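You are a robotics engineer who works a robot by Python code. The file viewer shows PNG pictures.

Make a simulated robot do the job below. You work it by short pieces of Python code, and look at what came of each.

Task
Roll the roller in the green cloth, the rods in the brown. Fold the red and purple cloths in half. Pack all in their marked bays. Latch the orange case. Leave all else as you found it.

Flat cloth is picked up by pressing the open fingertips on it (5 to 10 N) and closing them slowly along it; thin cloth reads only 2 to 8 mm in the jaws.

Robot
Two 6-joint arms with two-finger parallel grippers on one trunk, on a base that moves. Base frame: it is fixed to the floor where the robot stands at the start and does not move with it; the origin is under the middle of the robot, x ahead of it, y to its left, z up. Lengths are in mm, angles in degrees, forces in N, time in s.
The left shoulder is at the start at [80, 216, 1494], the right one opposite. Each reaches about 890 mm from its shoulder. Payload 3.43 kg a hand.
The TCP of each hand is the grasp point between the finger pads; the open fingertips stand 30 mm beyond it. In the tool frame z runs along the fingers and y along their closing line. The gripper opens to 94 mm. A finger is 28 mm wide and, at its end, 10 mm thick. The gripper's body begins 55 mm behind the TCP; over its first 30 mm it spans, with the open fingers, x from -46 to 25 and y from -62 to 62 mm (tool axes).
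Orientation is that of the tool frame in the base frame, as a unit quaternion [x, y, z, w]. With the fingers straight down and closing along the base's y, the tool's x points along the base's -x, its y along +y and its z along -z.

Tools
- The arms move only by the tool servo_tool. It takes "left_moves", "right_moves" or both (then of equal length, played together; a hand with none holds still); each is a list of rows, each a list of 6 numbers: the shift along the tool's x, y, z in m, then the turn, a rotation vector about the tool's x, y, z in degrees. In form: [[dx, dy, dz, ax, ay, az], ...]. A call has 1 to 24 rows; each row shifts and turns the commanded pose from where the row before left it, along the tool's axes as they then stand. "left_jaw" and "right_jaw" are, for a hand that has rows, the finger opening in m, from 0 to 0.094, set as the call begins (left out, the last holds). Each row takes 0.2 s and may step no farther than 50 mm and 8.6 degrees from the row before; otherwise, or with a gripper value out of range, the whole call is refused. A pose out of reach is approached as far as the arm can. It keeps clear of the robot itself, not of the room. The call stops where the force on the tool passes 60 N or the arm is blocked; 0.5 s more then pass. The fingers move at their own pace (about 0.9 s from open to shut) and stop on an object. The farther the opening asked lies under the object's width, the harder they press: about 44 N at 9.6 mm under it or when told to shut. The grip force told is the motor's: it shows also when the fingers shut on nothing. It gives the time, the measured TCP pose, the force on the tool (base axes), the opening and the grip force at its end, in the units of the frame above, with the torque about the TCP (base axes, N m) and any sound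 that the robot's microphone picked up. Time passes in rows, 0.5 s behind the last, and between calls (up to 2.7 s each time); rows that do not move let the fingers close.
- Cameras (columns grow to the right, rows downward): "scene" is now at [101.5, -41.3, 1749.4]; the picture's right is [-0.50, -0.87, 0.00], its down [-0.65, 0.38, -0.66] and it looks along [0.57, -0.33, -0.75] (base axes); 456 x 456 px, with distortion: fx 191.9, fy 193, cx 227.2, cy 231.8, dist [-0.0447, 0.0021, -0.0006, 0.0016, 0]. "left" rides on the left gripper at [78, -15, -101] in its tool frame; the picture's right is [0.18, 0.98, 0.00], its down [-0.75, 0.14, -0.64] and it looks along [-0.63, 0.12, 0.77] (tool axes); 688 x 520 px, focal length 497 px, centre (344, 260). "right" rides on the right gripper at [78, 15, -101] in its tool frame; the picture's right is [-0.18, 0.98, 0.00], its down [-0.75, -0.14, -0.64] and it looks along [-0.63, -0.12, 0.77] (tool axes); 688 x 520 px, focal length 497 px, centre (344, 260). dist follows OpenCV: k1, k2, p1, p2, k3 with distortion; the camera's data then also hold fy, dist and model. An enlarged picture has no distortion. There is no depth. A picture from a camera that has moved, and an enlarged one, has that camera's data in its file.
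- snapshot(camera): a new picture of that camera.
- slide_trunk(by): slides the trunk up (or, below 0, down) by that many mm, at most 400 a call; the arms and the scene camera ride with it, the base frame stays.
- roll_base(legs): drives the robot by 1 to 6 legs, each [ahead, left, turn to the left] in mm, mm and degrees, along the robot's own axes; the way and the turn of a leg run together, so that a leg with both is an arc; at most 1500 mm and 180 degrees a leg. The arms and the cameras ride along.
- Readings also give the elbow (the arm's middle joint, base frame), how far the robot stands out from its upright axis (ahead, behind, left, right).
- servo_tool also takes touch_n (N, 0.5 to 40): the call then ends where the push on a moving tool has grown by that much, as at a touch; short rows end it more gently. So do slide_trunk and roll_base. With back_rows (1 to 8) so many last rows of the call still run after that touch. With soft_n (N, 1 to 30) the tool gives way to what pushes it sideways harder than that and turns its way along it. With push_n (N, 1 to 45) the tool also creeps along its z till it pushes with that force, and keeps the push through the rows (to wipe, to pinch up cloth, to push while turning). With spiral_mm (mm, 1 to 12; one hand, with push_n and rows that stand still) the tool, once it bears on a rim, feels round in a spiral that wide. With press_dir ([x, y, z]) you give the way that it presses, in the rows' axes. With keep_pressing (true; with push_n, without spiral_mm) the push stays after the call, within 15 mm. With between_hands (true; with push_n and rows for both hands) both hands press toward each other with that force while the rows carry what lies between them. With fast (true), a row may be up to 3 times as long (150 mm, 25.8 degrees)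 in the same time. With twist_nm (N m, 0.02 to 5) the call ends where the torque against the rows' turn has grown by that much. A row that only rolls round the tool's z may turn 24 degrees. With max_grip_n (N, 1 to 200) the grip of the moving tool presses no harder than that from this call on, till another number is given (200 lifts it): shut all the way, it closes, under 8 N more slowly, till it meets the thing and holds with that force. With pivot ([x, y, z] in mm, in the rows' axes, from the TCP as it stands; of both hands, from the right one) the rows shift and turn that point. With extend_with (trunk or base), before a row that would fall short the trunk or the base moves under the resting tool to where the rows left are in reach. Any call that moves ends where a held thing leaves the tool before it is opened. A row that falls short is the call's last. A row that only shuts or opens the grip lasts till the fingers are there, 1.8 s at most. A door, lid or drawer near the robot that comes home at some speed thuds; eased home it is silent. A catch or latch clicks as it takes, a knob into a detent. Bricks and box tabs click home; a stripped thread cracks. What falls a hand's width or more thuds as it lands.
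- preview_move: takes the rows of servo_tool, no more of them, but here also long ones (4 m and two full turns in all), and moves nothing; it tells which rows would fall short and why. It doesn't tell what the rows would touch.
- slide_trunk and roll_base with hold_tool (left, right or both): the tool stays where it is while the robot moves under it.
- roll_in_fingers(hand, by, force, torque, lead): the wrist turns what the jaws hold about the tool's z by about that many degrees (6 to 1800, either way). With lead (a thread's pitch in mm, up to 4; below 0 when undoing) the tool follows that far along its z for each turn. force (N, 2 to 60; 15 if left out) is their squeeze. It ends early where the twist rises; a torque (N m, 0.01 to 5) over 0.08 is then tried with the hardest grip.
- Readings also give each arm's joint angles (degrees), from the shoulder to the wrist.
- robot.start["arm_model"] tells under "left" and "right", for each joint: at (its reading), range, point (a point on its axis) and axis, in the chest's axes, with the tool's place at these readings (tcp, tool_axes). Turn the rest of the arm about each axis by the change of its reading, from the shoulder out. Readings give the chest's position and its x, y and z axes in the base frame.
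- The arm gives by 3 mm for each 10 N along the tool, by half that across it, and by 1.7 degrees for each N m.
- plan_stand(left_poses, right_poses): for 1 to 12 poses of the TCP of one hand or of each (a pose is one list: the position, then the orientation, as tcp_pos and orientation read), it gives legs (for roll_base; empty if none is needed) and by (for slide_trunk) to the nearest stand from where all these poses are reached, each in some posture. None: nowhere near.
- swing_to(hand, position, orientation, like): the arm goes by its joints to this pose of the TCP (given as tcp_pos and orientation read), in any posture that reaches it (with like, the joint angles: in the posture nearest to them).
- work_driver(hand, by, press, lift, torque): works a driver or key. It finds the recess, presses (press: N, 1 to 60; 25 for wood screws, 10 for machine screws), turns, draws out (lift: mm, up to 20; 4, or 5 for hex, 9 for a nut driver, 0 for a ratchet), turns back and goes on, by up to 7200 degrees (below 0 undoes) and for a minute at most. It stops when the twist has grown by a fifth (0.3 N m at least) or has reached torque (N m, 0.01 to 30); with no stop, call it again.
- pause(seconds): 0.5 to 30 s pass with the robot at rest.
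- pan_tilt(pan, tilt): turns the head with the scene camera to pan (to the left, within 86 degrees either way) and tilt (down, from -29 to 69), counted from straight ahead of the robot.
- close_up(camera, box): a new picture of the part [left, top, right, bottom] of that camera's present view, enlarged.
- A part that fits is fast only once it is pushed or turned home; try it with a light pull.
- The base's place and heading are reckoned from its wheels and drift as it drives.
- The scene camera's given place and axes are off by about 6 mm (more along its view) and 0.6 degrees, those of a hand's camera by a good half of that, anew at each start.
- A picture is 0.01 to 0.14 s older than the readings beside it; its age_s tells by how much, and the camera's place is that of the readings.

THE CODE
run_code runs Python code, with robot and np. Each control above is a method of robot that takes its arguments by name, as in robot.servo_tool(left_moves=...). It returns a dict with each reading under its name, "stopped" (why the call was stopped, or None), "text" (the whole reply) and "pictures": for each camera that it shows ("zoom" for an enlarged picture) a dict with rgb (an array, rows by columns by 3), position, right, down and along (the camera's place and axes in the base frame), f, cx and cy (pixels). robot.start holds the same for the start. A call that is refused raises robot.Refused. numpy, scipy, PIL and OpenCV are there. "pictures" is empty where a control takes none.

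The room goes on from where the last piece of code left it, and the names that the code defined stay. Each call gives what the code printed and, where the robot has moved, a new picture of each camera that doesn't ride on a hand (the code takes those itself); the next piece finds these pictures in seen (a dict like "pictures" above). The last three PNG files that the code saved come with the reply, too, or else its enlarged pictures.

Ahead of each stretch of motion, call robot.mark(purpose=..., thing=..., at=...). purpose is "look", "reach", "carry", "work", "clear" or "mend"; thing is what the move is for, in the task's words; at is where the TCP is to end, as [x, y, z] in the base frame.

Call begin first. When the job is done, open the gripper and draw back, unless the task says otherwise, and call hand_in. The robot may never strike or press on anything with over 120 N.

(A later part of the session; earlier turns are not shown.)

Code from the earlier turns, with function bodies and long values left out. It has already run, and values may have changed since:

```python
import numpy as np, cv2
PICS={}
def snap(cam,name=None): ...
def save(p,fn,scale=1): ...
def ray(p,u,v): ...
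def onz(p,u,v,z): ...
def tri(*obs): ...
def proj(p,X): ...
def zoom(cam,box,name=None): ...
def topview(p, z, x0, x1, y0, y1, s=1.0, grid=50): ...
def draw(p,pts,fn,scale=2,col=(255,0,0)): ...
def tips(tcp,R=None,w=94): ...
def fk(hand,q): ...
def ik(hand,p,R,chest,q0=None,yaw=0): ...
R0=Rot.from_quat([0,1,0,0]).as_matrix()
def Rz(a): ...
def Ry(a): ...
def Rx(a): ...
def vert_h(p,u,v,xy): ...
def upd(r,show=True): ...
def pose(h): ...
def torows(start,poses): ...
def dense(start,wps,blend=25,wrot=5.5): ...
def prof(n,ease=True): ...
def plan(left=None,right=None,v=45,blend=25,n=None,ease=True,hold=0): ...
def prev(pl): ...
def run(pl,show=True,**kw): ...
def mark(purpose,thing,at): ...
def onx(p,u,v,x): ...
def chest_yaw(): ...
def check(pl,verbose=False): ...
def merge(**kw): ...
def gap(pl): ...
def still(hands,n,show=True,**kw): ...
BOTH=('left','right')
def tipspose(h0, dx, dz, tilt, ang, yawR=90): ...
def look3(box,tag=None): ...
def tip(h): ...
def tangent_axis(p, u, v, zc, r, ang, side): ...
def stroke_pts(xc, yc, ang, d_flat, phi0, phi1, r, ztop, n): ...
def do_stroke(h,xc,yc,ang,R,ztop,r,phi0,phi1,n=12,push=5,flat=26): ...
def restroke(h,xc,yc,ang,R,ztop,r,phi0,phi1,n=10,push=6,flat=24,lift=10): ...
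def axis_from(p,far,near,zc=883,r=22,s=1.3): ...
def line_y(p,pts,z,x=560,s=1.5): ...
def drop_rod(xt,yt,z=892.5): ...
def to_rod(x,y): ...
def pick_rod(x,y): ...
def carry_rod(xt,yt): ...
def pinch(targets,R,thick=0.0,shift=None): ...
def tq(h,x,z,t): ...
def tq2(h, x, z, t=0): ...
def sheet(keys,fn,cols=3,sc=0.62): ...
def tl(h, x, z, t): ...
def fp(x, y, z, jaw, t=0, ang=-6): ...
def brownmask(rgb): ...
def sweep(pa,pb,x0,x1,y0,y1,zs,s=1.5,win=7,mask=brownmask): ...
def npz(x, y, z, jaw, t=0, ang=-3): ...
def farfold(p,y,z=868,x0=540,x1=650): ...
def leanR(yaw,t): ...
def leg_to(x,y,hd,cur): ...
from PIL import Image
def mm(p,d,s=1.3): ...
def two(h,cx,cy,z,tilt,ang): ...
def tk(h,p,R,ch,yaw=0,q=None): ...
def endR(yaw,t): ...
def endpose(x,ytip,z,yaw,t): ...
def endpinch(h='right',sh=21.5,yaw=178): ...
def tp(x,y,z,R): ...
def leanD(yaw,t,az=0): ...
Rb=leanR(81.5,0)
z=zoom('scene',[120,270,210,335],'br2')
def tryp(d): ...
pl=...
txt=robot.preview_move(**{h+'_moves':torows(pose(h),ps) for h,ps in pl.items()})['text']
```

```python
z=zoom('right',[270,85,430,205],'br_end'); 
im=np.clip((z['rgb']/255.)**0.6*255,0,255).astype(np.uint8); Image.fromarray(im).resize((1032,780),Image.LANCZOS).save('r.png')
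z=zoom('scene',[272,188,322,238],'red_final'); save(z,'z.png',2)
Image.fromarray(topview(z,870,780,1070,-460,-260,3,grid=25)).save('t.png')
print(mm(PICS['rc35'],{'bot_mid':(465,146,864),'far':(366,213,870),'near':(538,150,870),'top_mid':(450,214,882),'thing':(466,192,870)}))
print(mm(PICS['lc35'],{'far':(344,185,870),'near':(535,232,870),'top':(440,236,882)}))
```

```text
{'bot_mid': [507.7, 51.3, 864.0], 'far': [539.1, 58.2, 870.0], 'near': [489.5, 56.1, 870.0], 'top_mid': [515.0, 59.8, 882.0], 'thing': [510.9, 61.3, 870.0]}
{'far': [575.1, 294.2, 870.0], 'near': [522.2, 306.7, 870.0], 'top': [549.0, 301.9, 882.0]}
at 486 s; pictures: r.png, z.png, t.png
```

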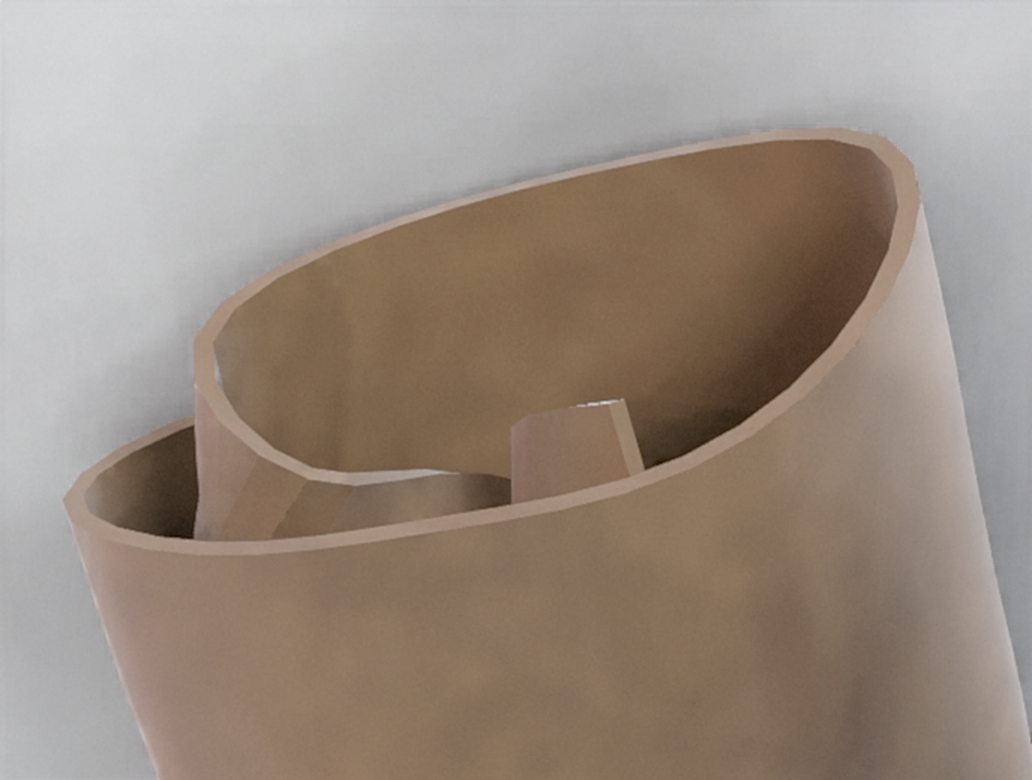

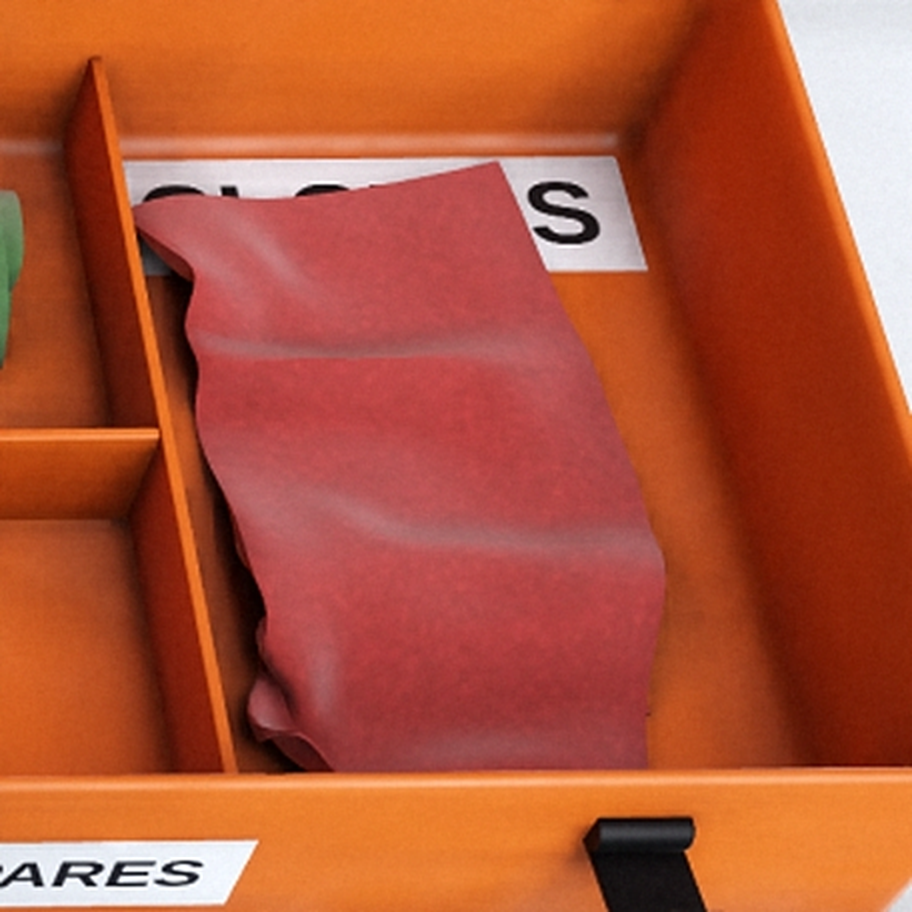

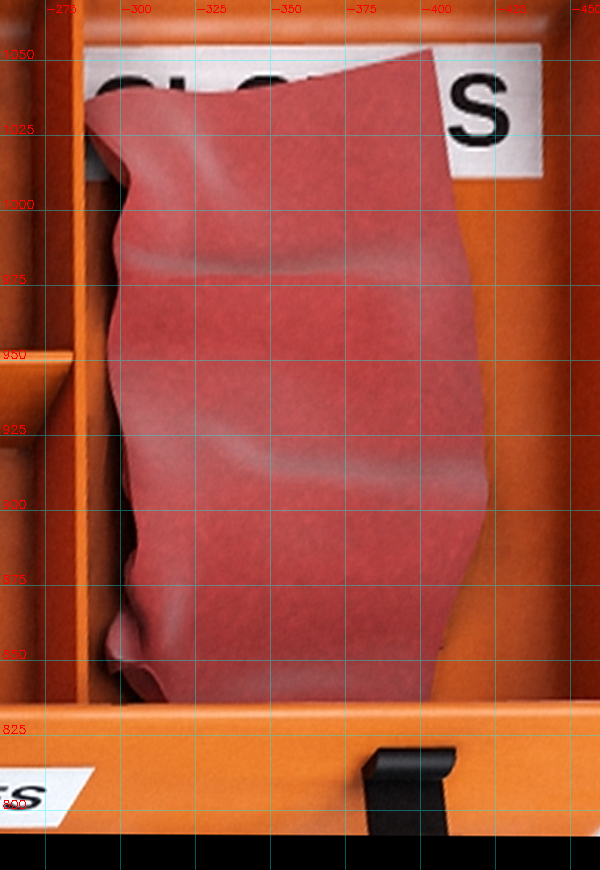

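```python
RbL=leanR(79,0); RbR=leanR(83,0)
mark('reach','brown cloth with rods',[514.5,61,890.5])
r=run(plan(left=[([547,293,905],RbL),([547,293,890.2],RbL)],right=[([514.5,61,905],RbR),([514.5,61,890.2],RbR)],n=3),show=False)
print(r['left_tcp_pos'],r['left_force'],r['right_tcp_pos'],r['right_force'])
r=still(BOTH,1,left_jaw=0.0,right_jaw=0.0,max_grip_n=35)
look3([130,265,250,345],'c36')
```

```text
[547.1, 292.5, 890.3] [0.1, 1.3, 1.0] [514.8, 61.7, 890.1] [-0.1, 0.4, 1.4]
t 489.5 stopped None
  left [546.5, 292.8, 890.4] F [-0.4, 1.8, 1.0] w 14.2 g 32.0 q [20.3, -21.3, 0.0, 117.3, 0.0, -96.1, 59.0]
  right [514.6, 61.5, 890.1] F [-1.0, -0.1, 2.1] w 7.4 g 36.1 q [-57.3, -4.3, 0.0, 102.6, 0.0, -98.3, -26.1]
  > left joints allow a turn about the tool's z of: [230.0, -110.0]
  > right joints allow a turn about the tool's z of: [190.0, -140.0]
  base [254.9, 2.8, -0.2] chest [256.4, 1.2, 1449.9]
at 491 s; pictures: scene, r.png, l.png, z.png
```

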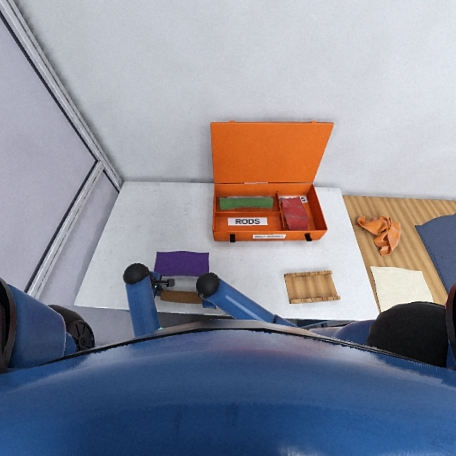

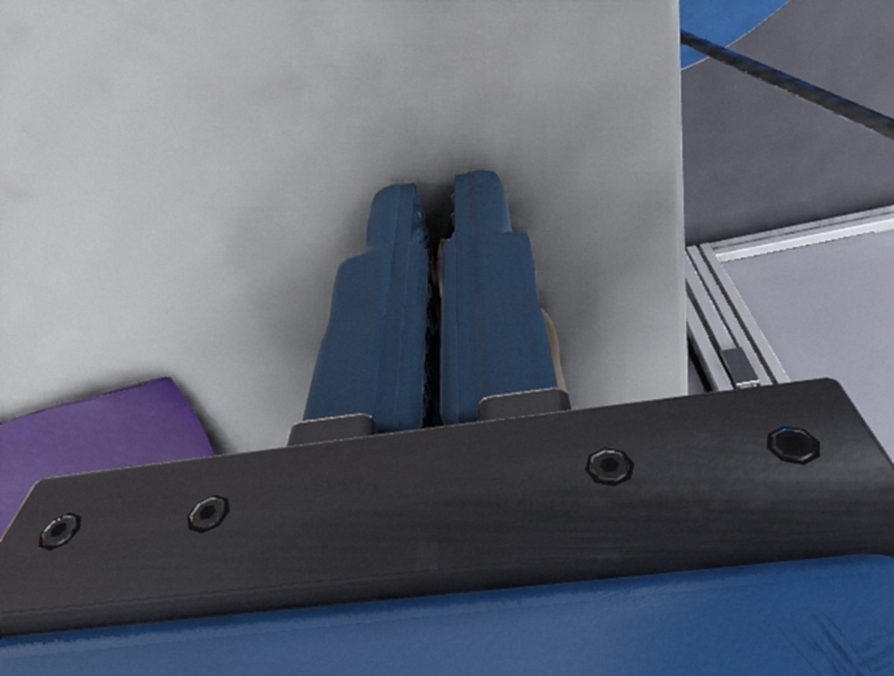

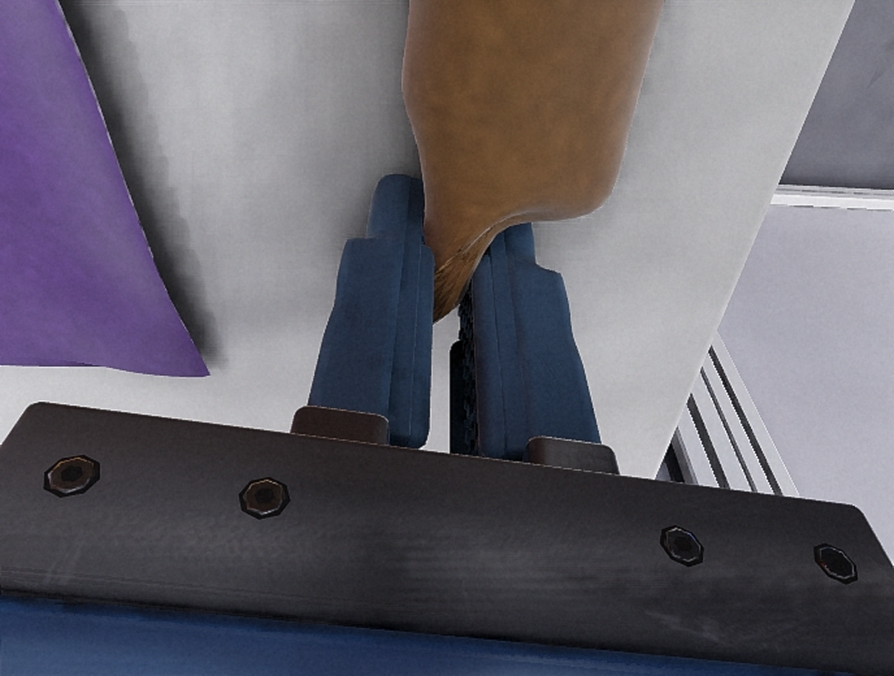

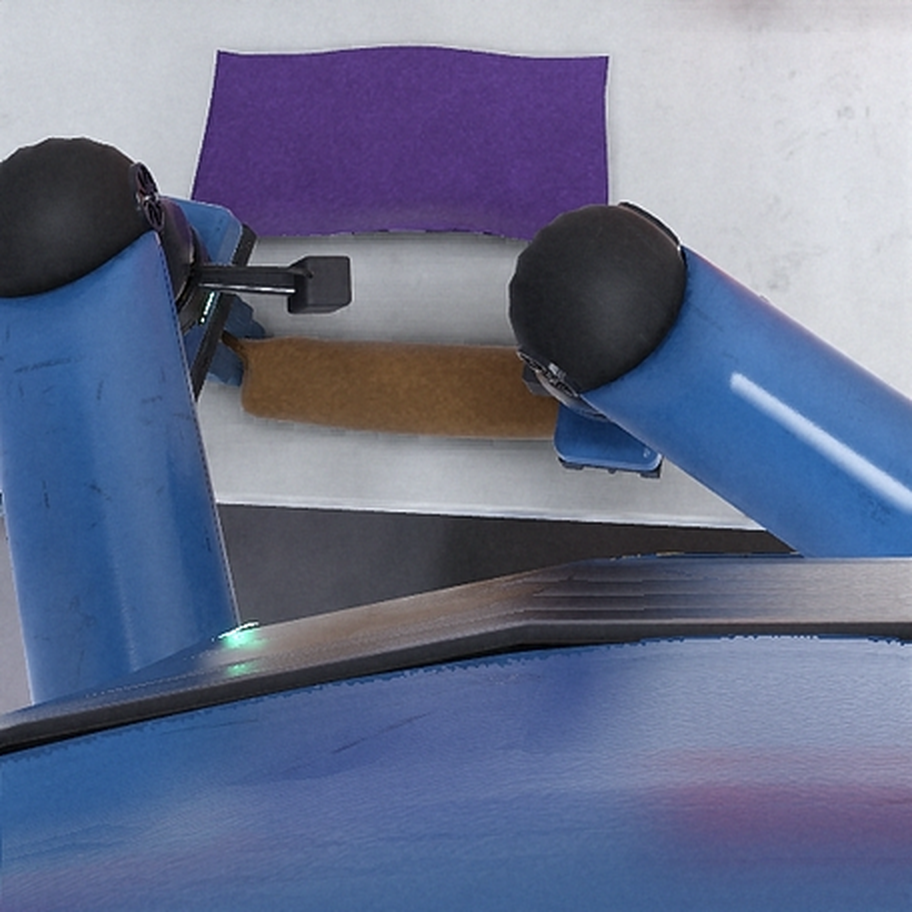

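```python
def bright(z,fn,g=0.65,s=1.5):
    im=np.clip((z['rgb']/255.)**g*255,0,255).astype(np.uint8); H,W=im.shape[:2]; Image.fromarray(im).resize((int(W*s),int(H*s)),Image.LANCZOS).save(fn)
bright(zoom('left',[270,110,490,280]),'l.png')
bright(zoom('right',[270,120,450,320]),'r.png')
bright(zoom('scene',[150,300,215,330]),'z.png',0.8,2)
```

```text
at 491 s; pictures: l.png, r.png, z.png
```

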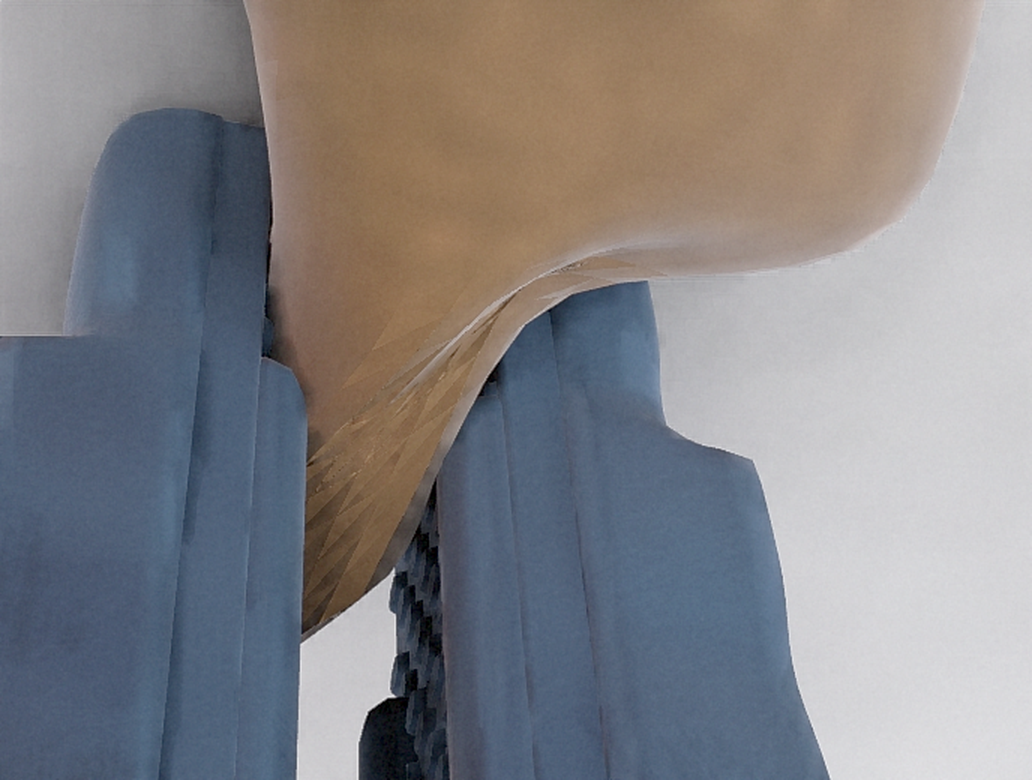

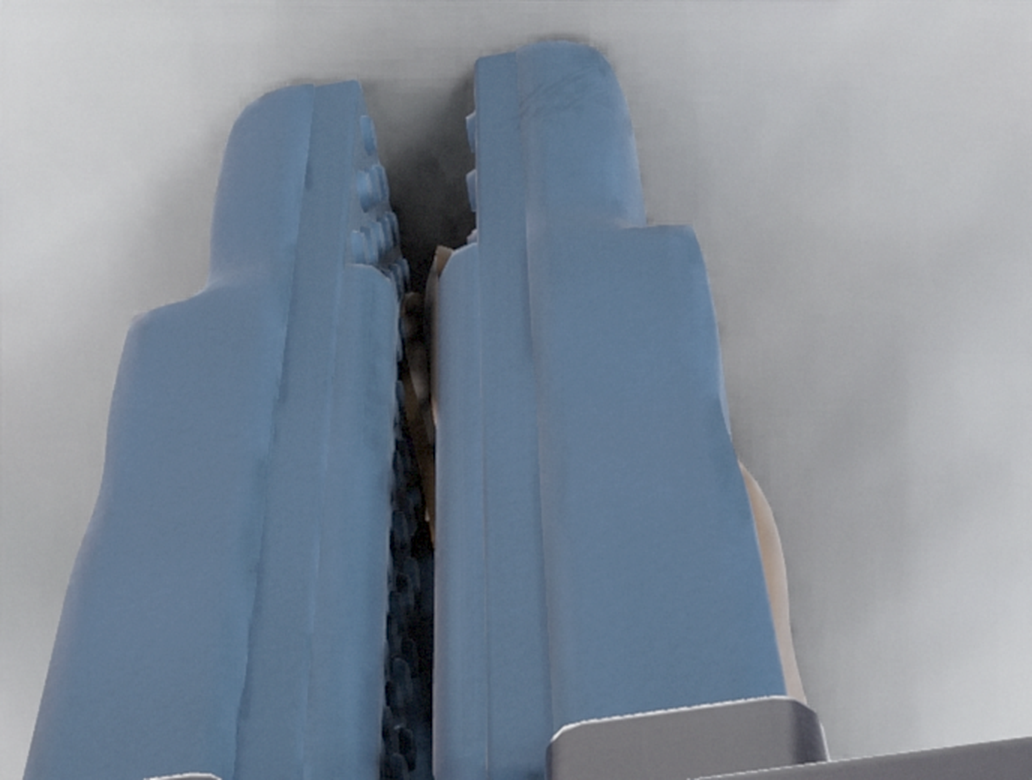

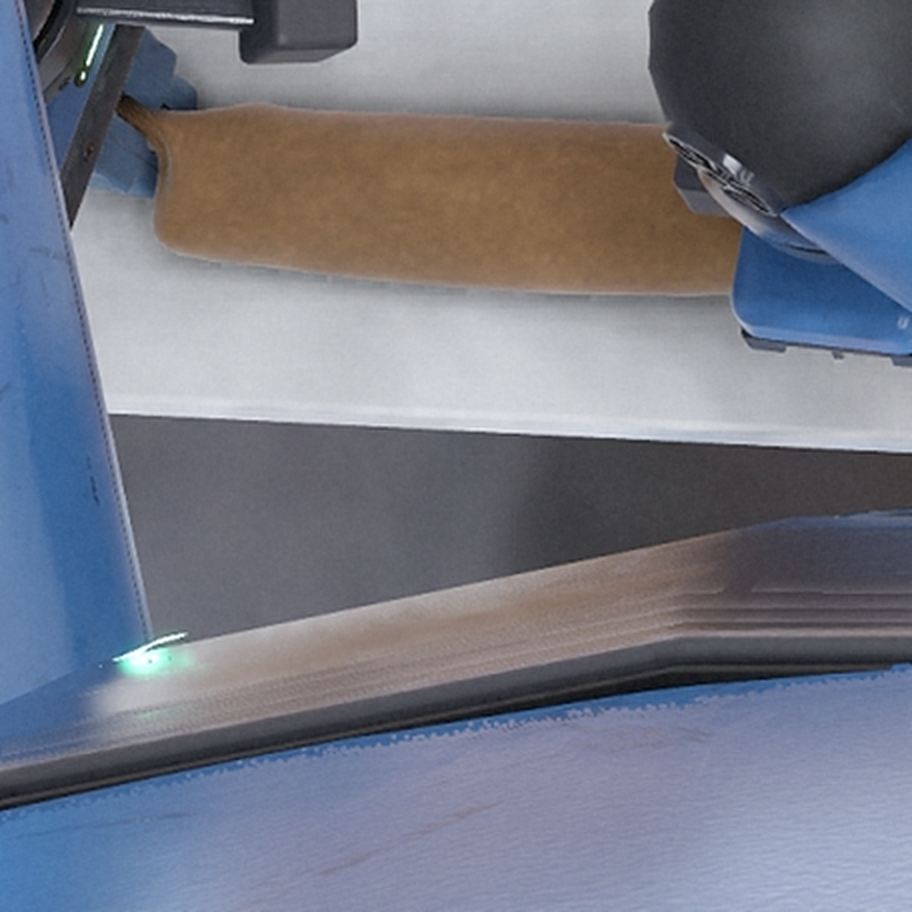

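```python
mark('carry','brown cloth with rods',[866,-222,897])
pl=plan(**{h:[(pose(h)[0]+np.array([0,0,22]),pose(h)[1])] for h in BOTH},n=5)
r=run(pl)
r=still(BOTH,3,show=False); print(r['left_mean force'],r['right_mean force'],r['left_grip_width'],r['right_grip_width'])
look3([150,285,215,335],'c37')
```

```text
t 492.3 stopped None
  left [546.8, 292.7, 911.9] F [0.0, -0.5, -3.9] w 7.0 g 37.7 q [19.9, -21.3, 0.0, 121.2, -0.4, -99.9, 59.4]
  right [515.2, 62.1, 911.3] F [0.5, 0.9, -1.7] w 7.2 g 35.5 q [-57.3, -4.0, 0.0, 106.2, -0.1, -102.2, -26.1]
  > left joints allow a turn about the tool's z of: [230.0, -110.0]
  > right joints allow a turn about the tool's z of: [190.0, -140.0]
  base [254.9, 2.8, -0.2] chest [256.9, 1.6, 1449.8]
[-0.04, -0.5, -3.95] [0.56, 0.89, -1.62] 7.0 7.2
at 493 s; pictures: scene, r.png, l.png, z.png
```

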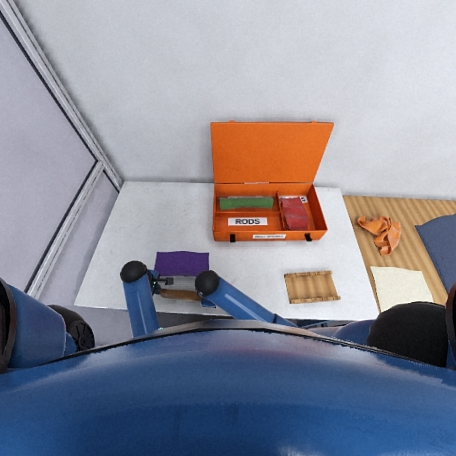

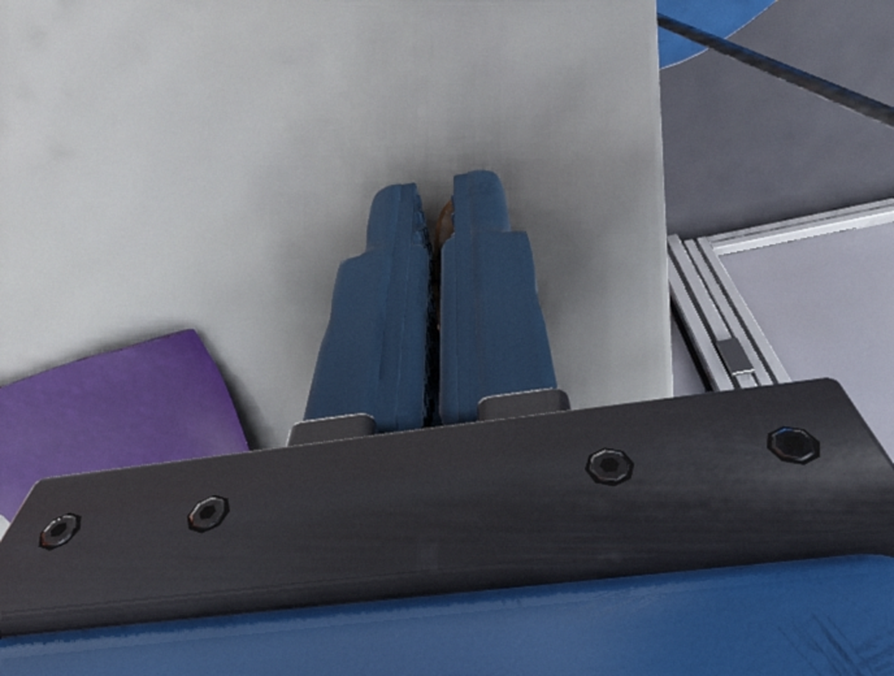

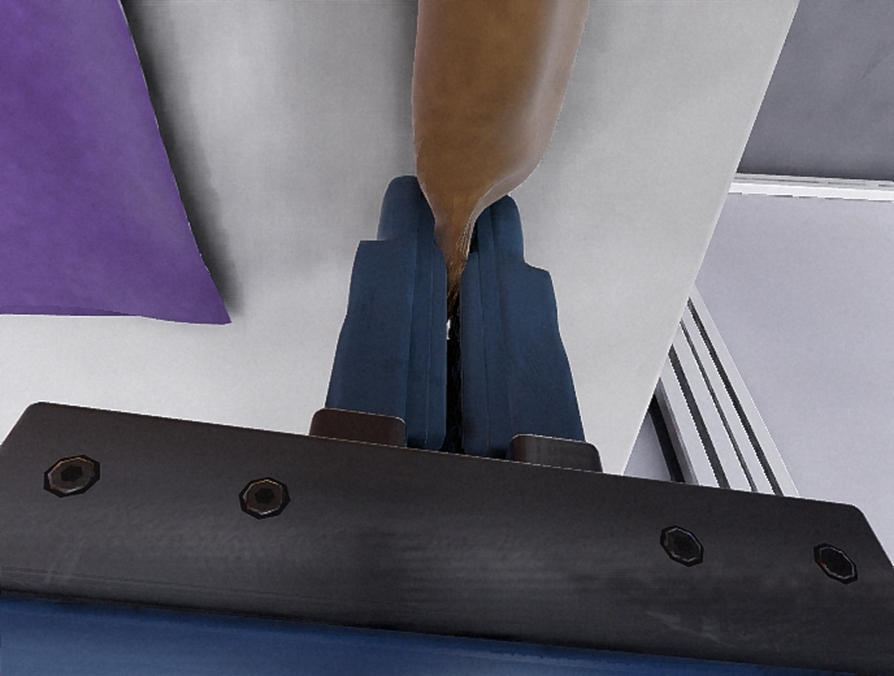

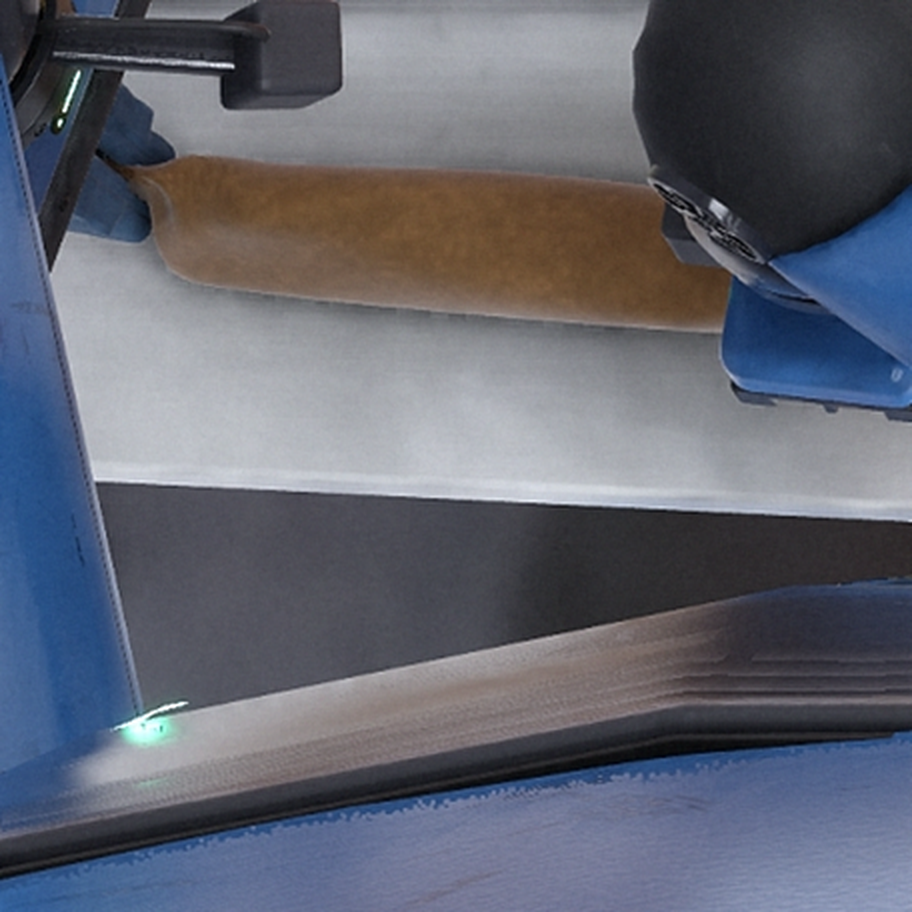

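```python
tL,tR=tip('left'),tip('right'); cB=(tL+tR)/2; hB=np.linalg.norm((tL-tR)[:2])/2; aB=np.degrees(np.arctan2(*(tL-tR)[[1,0]])); print(cB,hB,aB)
offy={'left':79-aB,'right':83-aB}
def bpose(h,cx,cy,z,t,yaw,hb=None):
    s=1 if h=='left' else -1; hb=hB-1 if hb is None else hb
    c=np.array([cx,cy,z])+s*hb*np.array([np.cos(np.radians(yaw)),np.sin(np.radians(yaw)),0])
    R=Rz(yaw-90)@Ry(-t)@Rz(90+offy[h])@R0
    return (c-30*R[:,2],R)
W1=[(cB[0]+8,cB[1]-3,905,2,aB),(cB[0]+45,cB[1]-35,935,7,aB+1)]
pl=plan(**{h:[bpose(h,*a) for a in W1] for h in BOTH},v=25,blend=20)
check(pl); txt=robot.preview_move(**{h+'_moves':torows(pose(h),ps) for h,ps in pl.items()})['text']; print(txt[:300])
W2=[(690,20,995,14,87),(790,-85,1005,14,90),(858,-116,985,9,90.4),(864,-116,930,4,90.4),(866,-116,895,2,90.4)]
pl2=plan(**{h:[bpose(h,*a) for a in W1+W2] for h in BOTH},v=40,blend=30); check(pl2); print(len(pl2['left']))
print(robot.preview_move(**{h+'_moves':torows(pose(h),ps) for h,ps in pl2.items()})['text'][:300])
if 'every row' in txt:
    r=run(pl)
    look3([160,260,250,335],'c38')
```

```text
[531.1 177.5 881.6] 116.65788411113745 82.18014334836502
left rows 5 ik worst 0.0 elbow min z 1095 end q [  11.  -19.    0.  129.    2. -103.   70.]
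right rows 5 ik worst 0.0 elbow min z 1086 end q [ -51.   -5.    0.  116.   -6. -108.  -35.]
every row is in reach
left rows 16 ik worst 0.0 elbow min z 1086 end q [-22.  37.   0.  50.  -1. -85. 110.]
right rows 16 ik worst 0.0 elbow min z 1086 end q [  2.  28.   0.  65.   0. -91. -93.]
16
every row is in reach
t 494.7 stopped None
  left [586.4, 257.8, 965.3] F [-1.0, 2.1, -3.5] w 7.0 g 37.3 q [11.5, -18.9, 0.0, 128.9, 2.4, -103.5, 69.3]
  right [558.3, 27.6, 965.9] F [-1.5, 3.0, -3.4] w 7.2 g 35.6 q [-51.2, -4.9, 0.0, 116.7, -5.9, -108.0, -34.9]
  > left joints allow a turn about the tool's z of: [240.0, -100.0]
  > right joints allow a turn about the tool's z of: [200.0, -130.0]
  base [254.9, 2.8, -0.2] chest [257.1, 1.5, 1449.9]
at 497 s; pictures: scene, r.png, l.png, z.png
```

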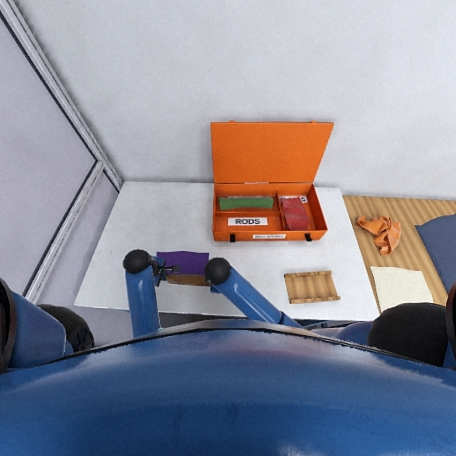

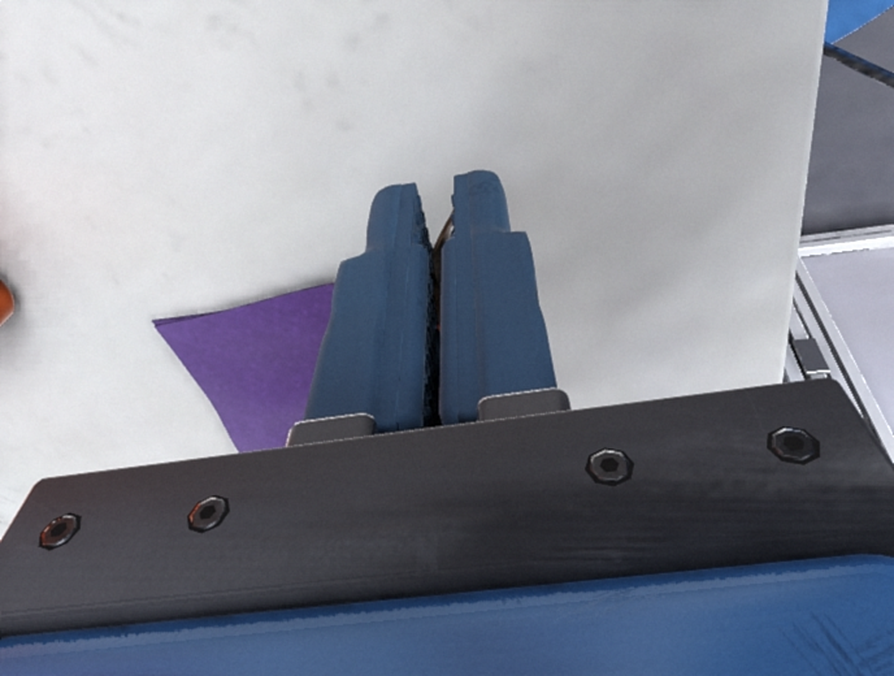

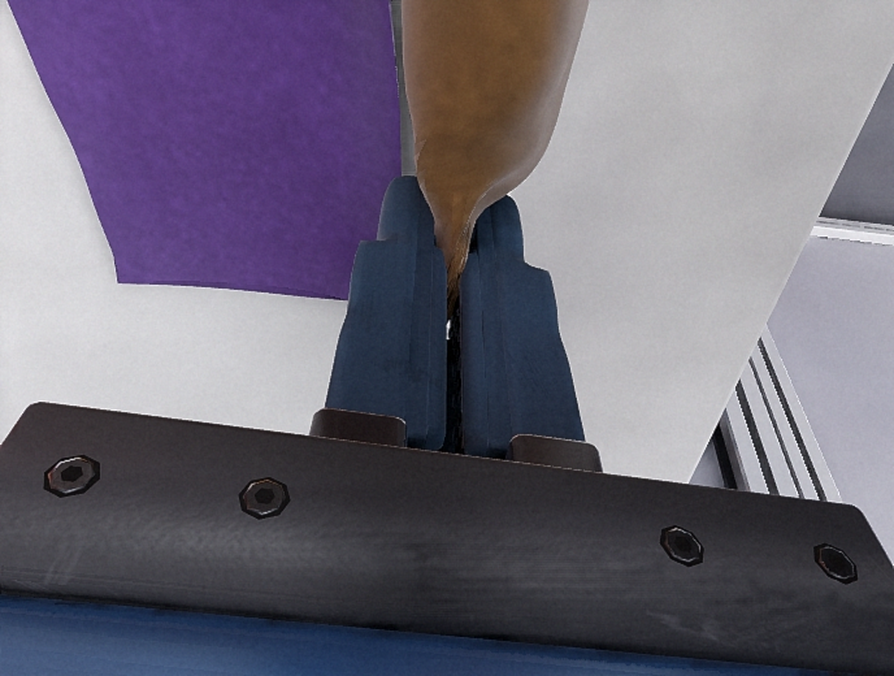

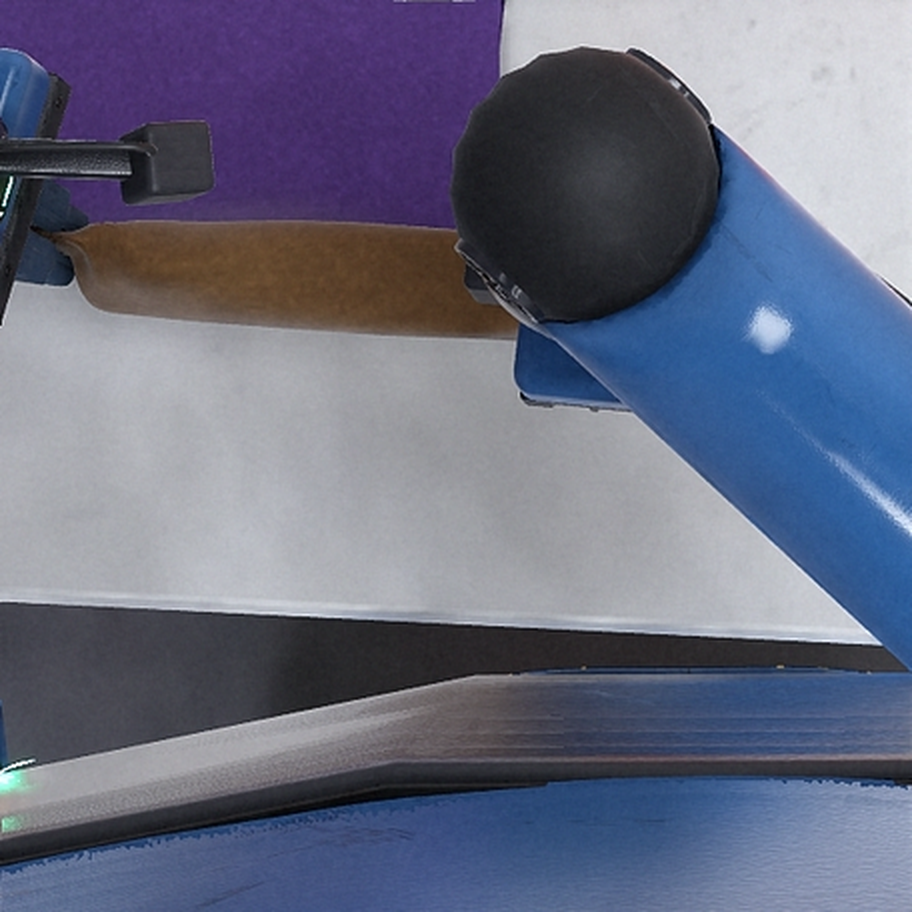

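```python
W2=[(670,45,998,14,86.5),(790,-85,1008,14,90),(858,-116,985,9,90.4),(864,-116,930,4,90.4),(866,-116,888,2,90.4)]
pl2=plan(**{h:[bpose(h,*a) for a in W2] for h in BOTH},v=36,blend=30); check(pl2); print(len(pl2['left']))
r=run(pl2)
look3([200,170,320,260],'c39')
```

```text
left rows 16 ik worst 0.0 elbow min z 1086 end q [-22.  37.   0.  48.  -1. -84. 110.]
right rows 16 ik worst 0.0 elbow min z 1086 end q [  2.  28.   0.  64.   0. -90. -93.]
16
t 501.3 stopped None
  left [864.1, -0.4, 918.8] F [0.6, -0.8, -1.8] w 7.0 g 37.1 q [-22.4, 37.2, 0.0, 48.7, -0.8, -84.0, 110.0]
  right [865.7, -231.9, 918.9] F [-0.3, 0.9, -0.1] w 7.1 g 34.4 q [1.6, 28.0, 0.0, 64.4, 0.0, -90.0, -93.0]
  > left joints allow a turn about the tool's z of: [280.0, -60.0]
  > right joints allow a turn about the tool's z of: [260.0, -80.0]
  base [254.9, 2.8, -0.2] chest [256.8, 1.3, 1449.9]
at 501 s; pictures: scene, r.png, l.png, z.png
```

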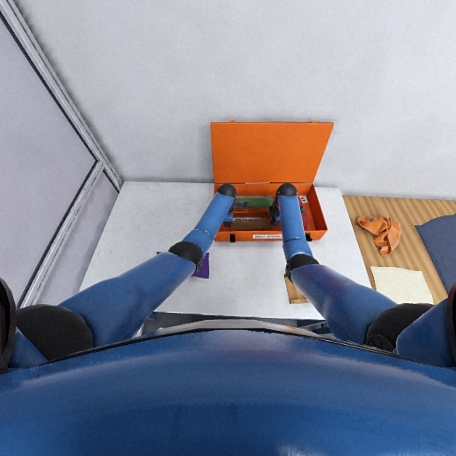

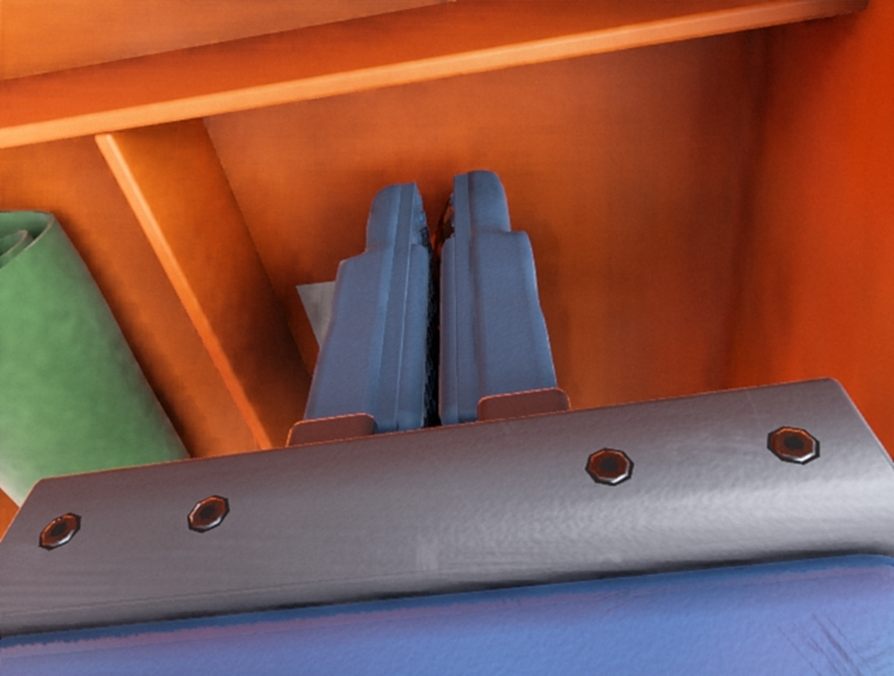

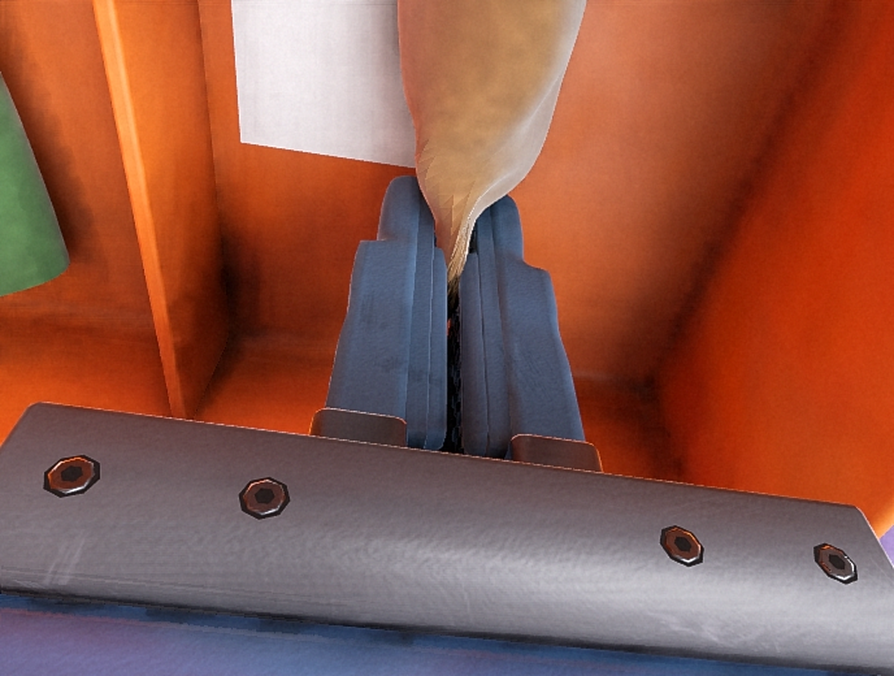

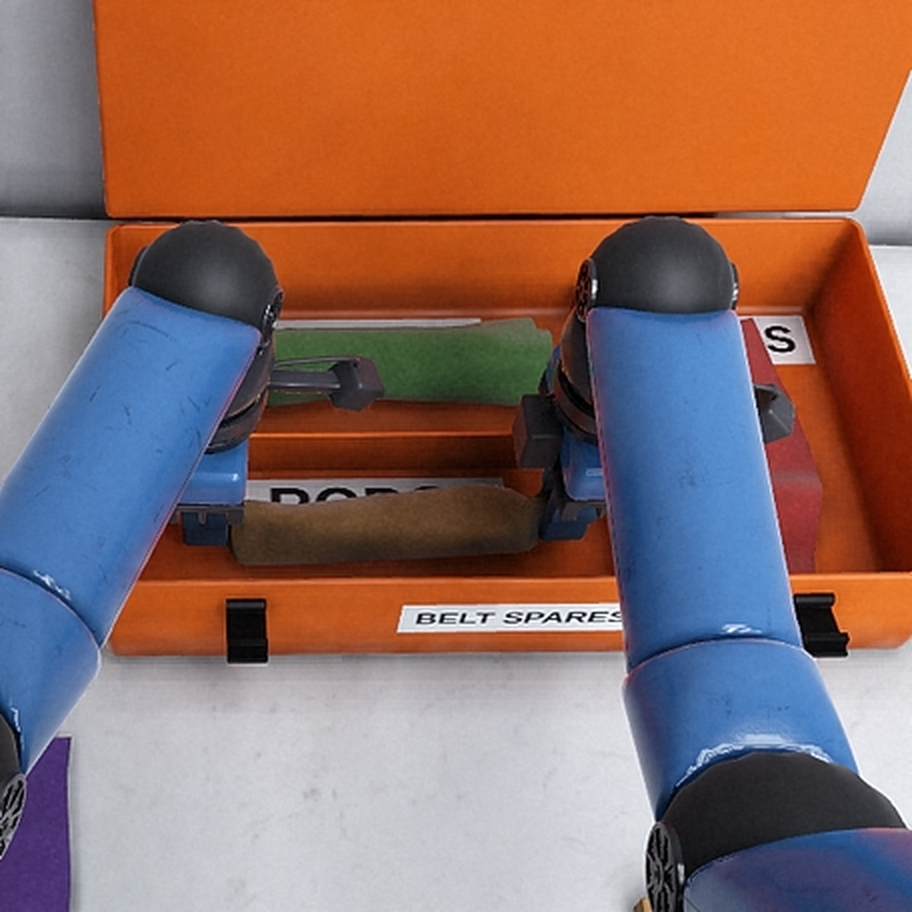

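```python
r=run(plan(**{h:[bpose(h,867,-116,869,1,90.4)] for h in BOTH},n=3))
mark('clear','brown cloth with rods',[860,-240,1000])
r=still(BOTH,1,left_jaw=0.060,right_jaw=0.060,show=False)
pl=plan(left=[bpose('left',867,-112,915,2,90.4,hB+3),([850,20,1005],leanR(88,10))],right=[bpose('right',867,-116,915,2,90.4,hB+3),([858,-245,1005],leanR(90,10))],v=35,blend=20)
check(pl); r=run(pl)
look3([215,180,305,250],'c40')
```

```text
t 502.4 stopped None
  left [866.6, -0.3, 903.4] F [1.9, 0.9, 4.3] w 7.0 g 36.2 q [-22.0, 39.7, 0.0, 41.2, 0.1, -79.5, 109.4]
  right [866.4, -232.3, 902.0] F [0.8, -0.5, 5.3] w 7.1 g 35.3 q [1.8, 29.6, 0.0, 58.6, 0.5, -87.0, -93.1]
  > left joints allow a turn about the tool's z of: [280.0, -60.0]
  > right joints allow a turn about the tool's z of: [260.0, -80.0]
  base [254.9, 2.7, -0.2] chest [255.4, 1.2, 1450.0]
left rows 3 ik worst 0.0 elbow min z 1146 end q [-22.  28.   0.  80.  -3. -98. 110.]
right rows 3 ik worst 0.0 elbow min z 1132 end q [   3.   23.    0.   87.    1. -100.  -93.]
t 506.1 stopped None
  left [849.4, 19.6, 999.3] F [0.7, 1.7, -0.9] w 60.0 g 0.0 q [-22.2, 27.7, 0.0, 79.0, -3.7, -97.9, 110.0]
  right [858.7, -242.1, 1000.8] F [0.4, 1.3, 3.1] w 60.2 g 0.0 q [2.7, 23.1, 0.0, 86.6, 0.0, -99.9, -93.2]
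  > left joints allow a turn about the tool's z of: [280.0, -60.0]
  > right joints allow a turn about the tool's z of: [260.0, -70.0]
  base [254.9, 2.8, -0.2] chest [258.0, 1.1, 1449.9]
at 506 s; pictures: scene, r.png, l.png, z.png
```

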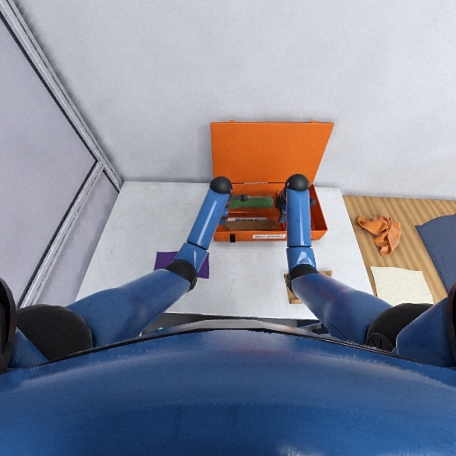

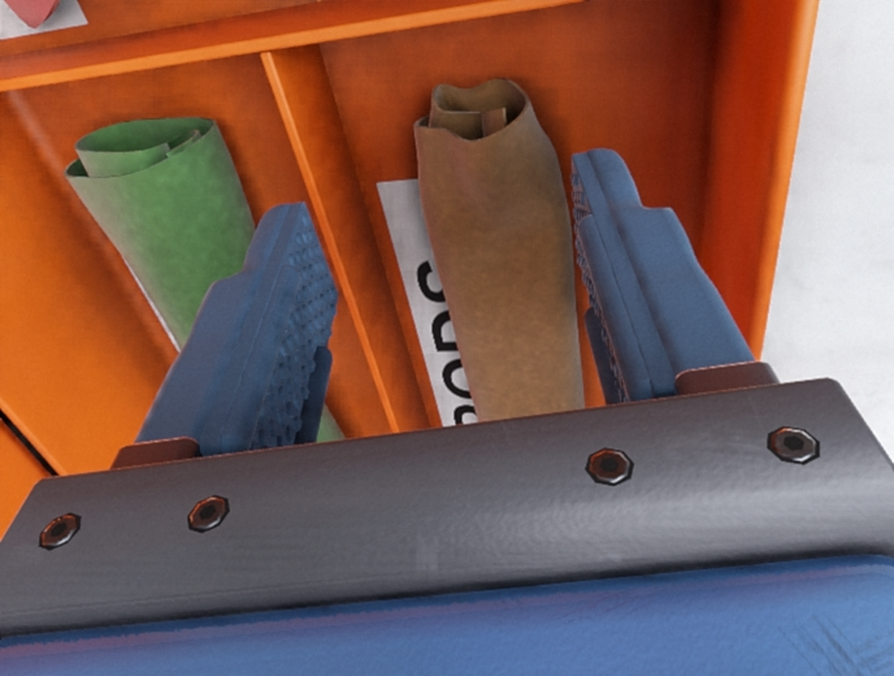

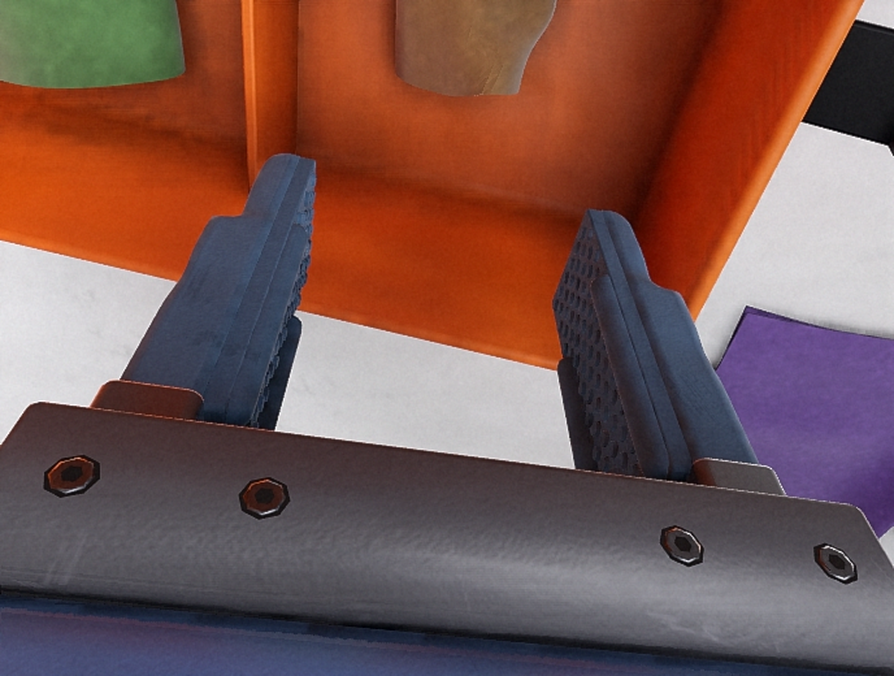

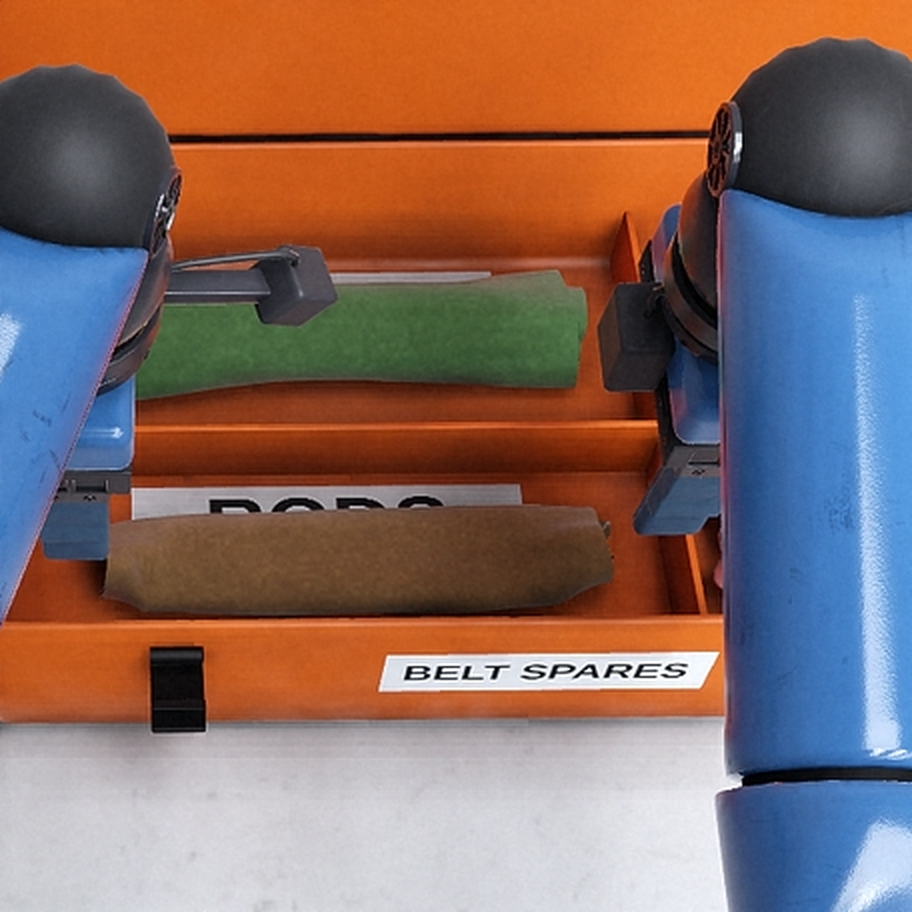

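```python
pl=plan(left=[([790,130,1020],leanR(88,12)),([660,350,1010],leanR(88,13))],right=[([880,-295,985],leanR(90,4)),([892,-302,945],leanR(90,0))],v=48,blend=30)
check(pl); print(gap(pl))
mark('mend','red cloth',[878,-299,897])
r=run(pl,right_jaw=0.063)
save(snap('right','rc41'),'r.png',1.3)
z=zoom('scene',[272,196,312,236],'red_c1'); save(z,'z.png',2)
a=topview(PICS['rc41'],870,790,980,-400,-260,4,grid=25); b=topview(PICS['red_final'],870,790,980,-400,-260,4,grid=25)
Image.fromarray(np.hstack([a,b])).save('t.png')
```

```text
left rows 10 ik worst 0.0 elbow min z 1086 end q [  26.   -4.    0.  123.    6. -108.   64.]
right rows 10 ik worst 0.0 elbow min z 1134 end q [  9.  36.   0.  55.   0. -91. -99.]
208
t 508.6 stopped None
  left [659.3, 349.9, 1010.9] F [1.1, 0.8, -1.6] w 60.0 g 0.1 q [26.5, -4.0, 0.0, 123.6, 6.6, -107.8, 64.1]
  right [891.6, -302.7, 945.7] F [-0.8, 1.9, 0.9] w 63.4 g 0.0 q [8.8, 36.2, 0.0, 55.3, 0.2, -91.4, -99.3]
  > left joints allow a turn about the tool's z of: [230.0, -100.0]
  > right joints allow a turn about the tool's z of: [270.0, -70.0]
  base [254.9, 2.8, -0.2] chest [256.7, 1.2, 1449.9]
at 509 s; pictures: scene, r.png, z.png, t.png
```

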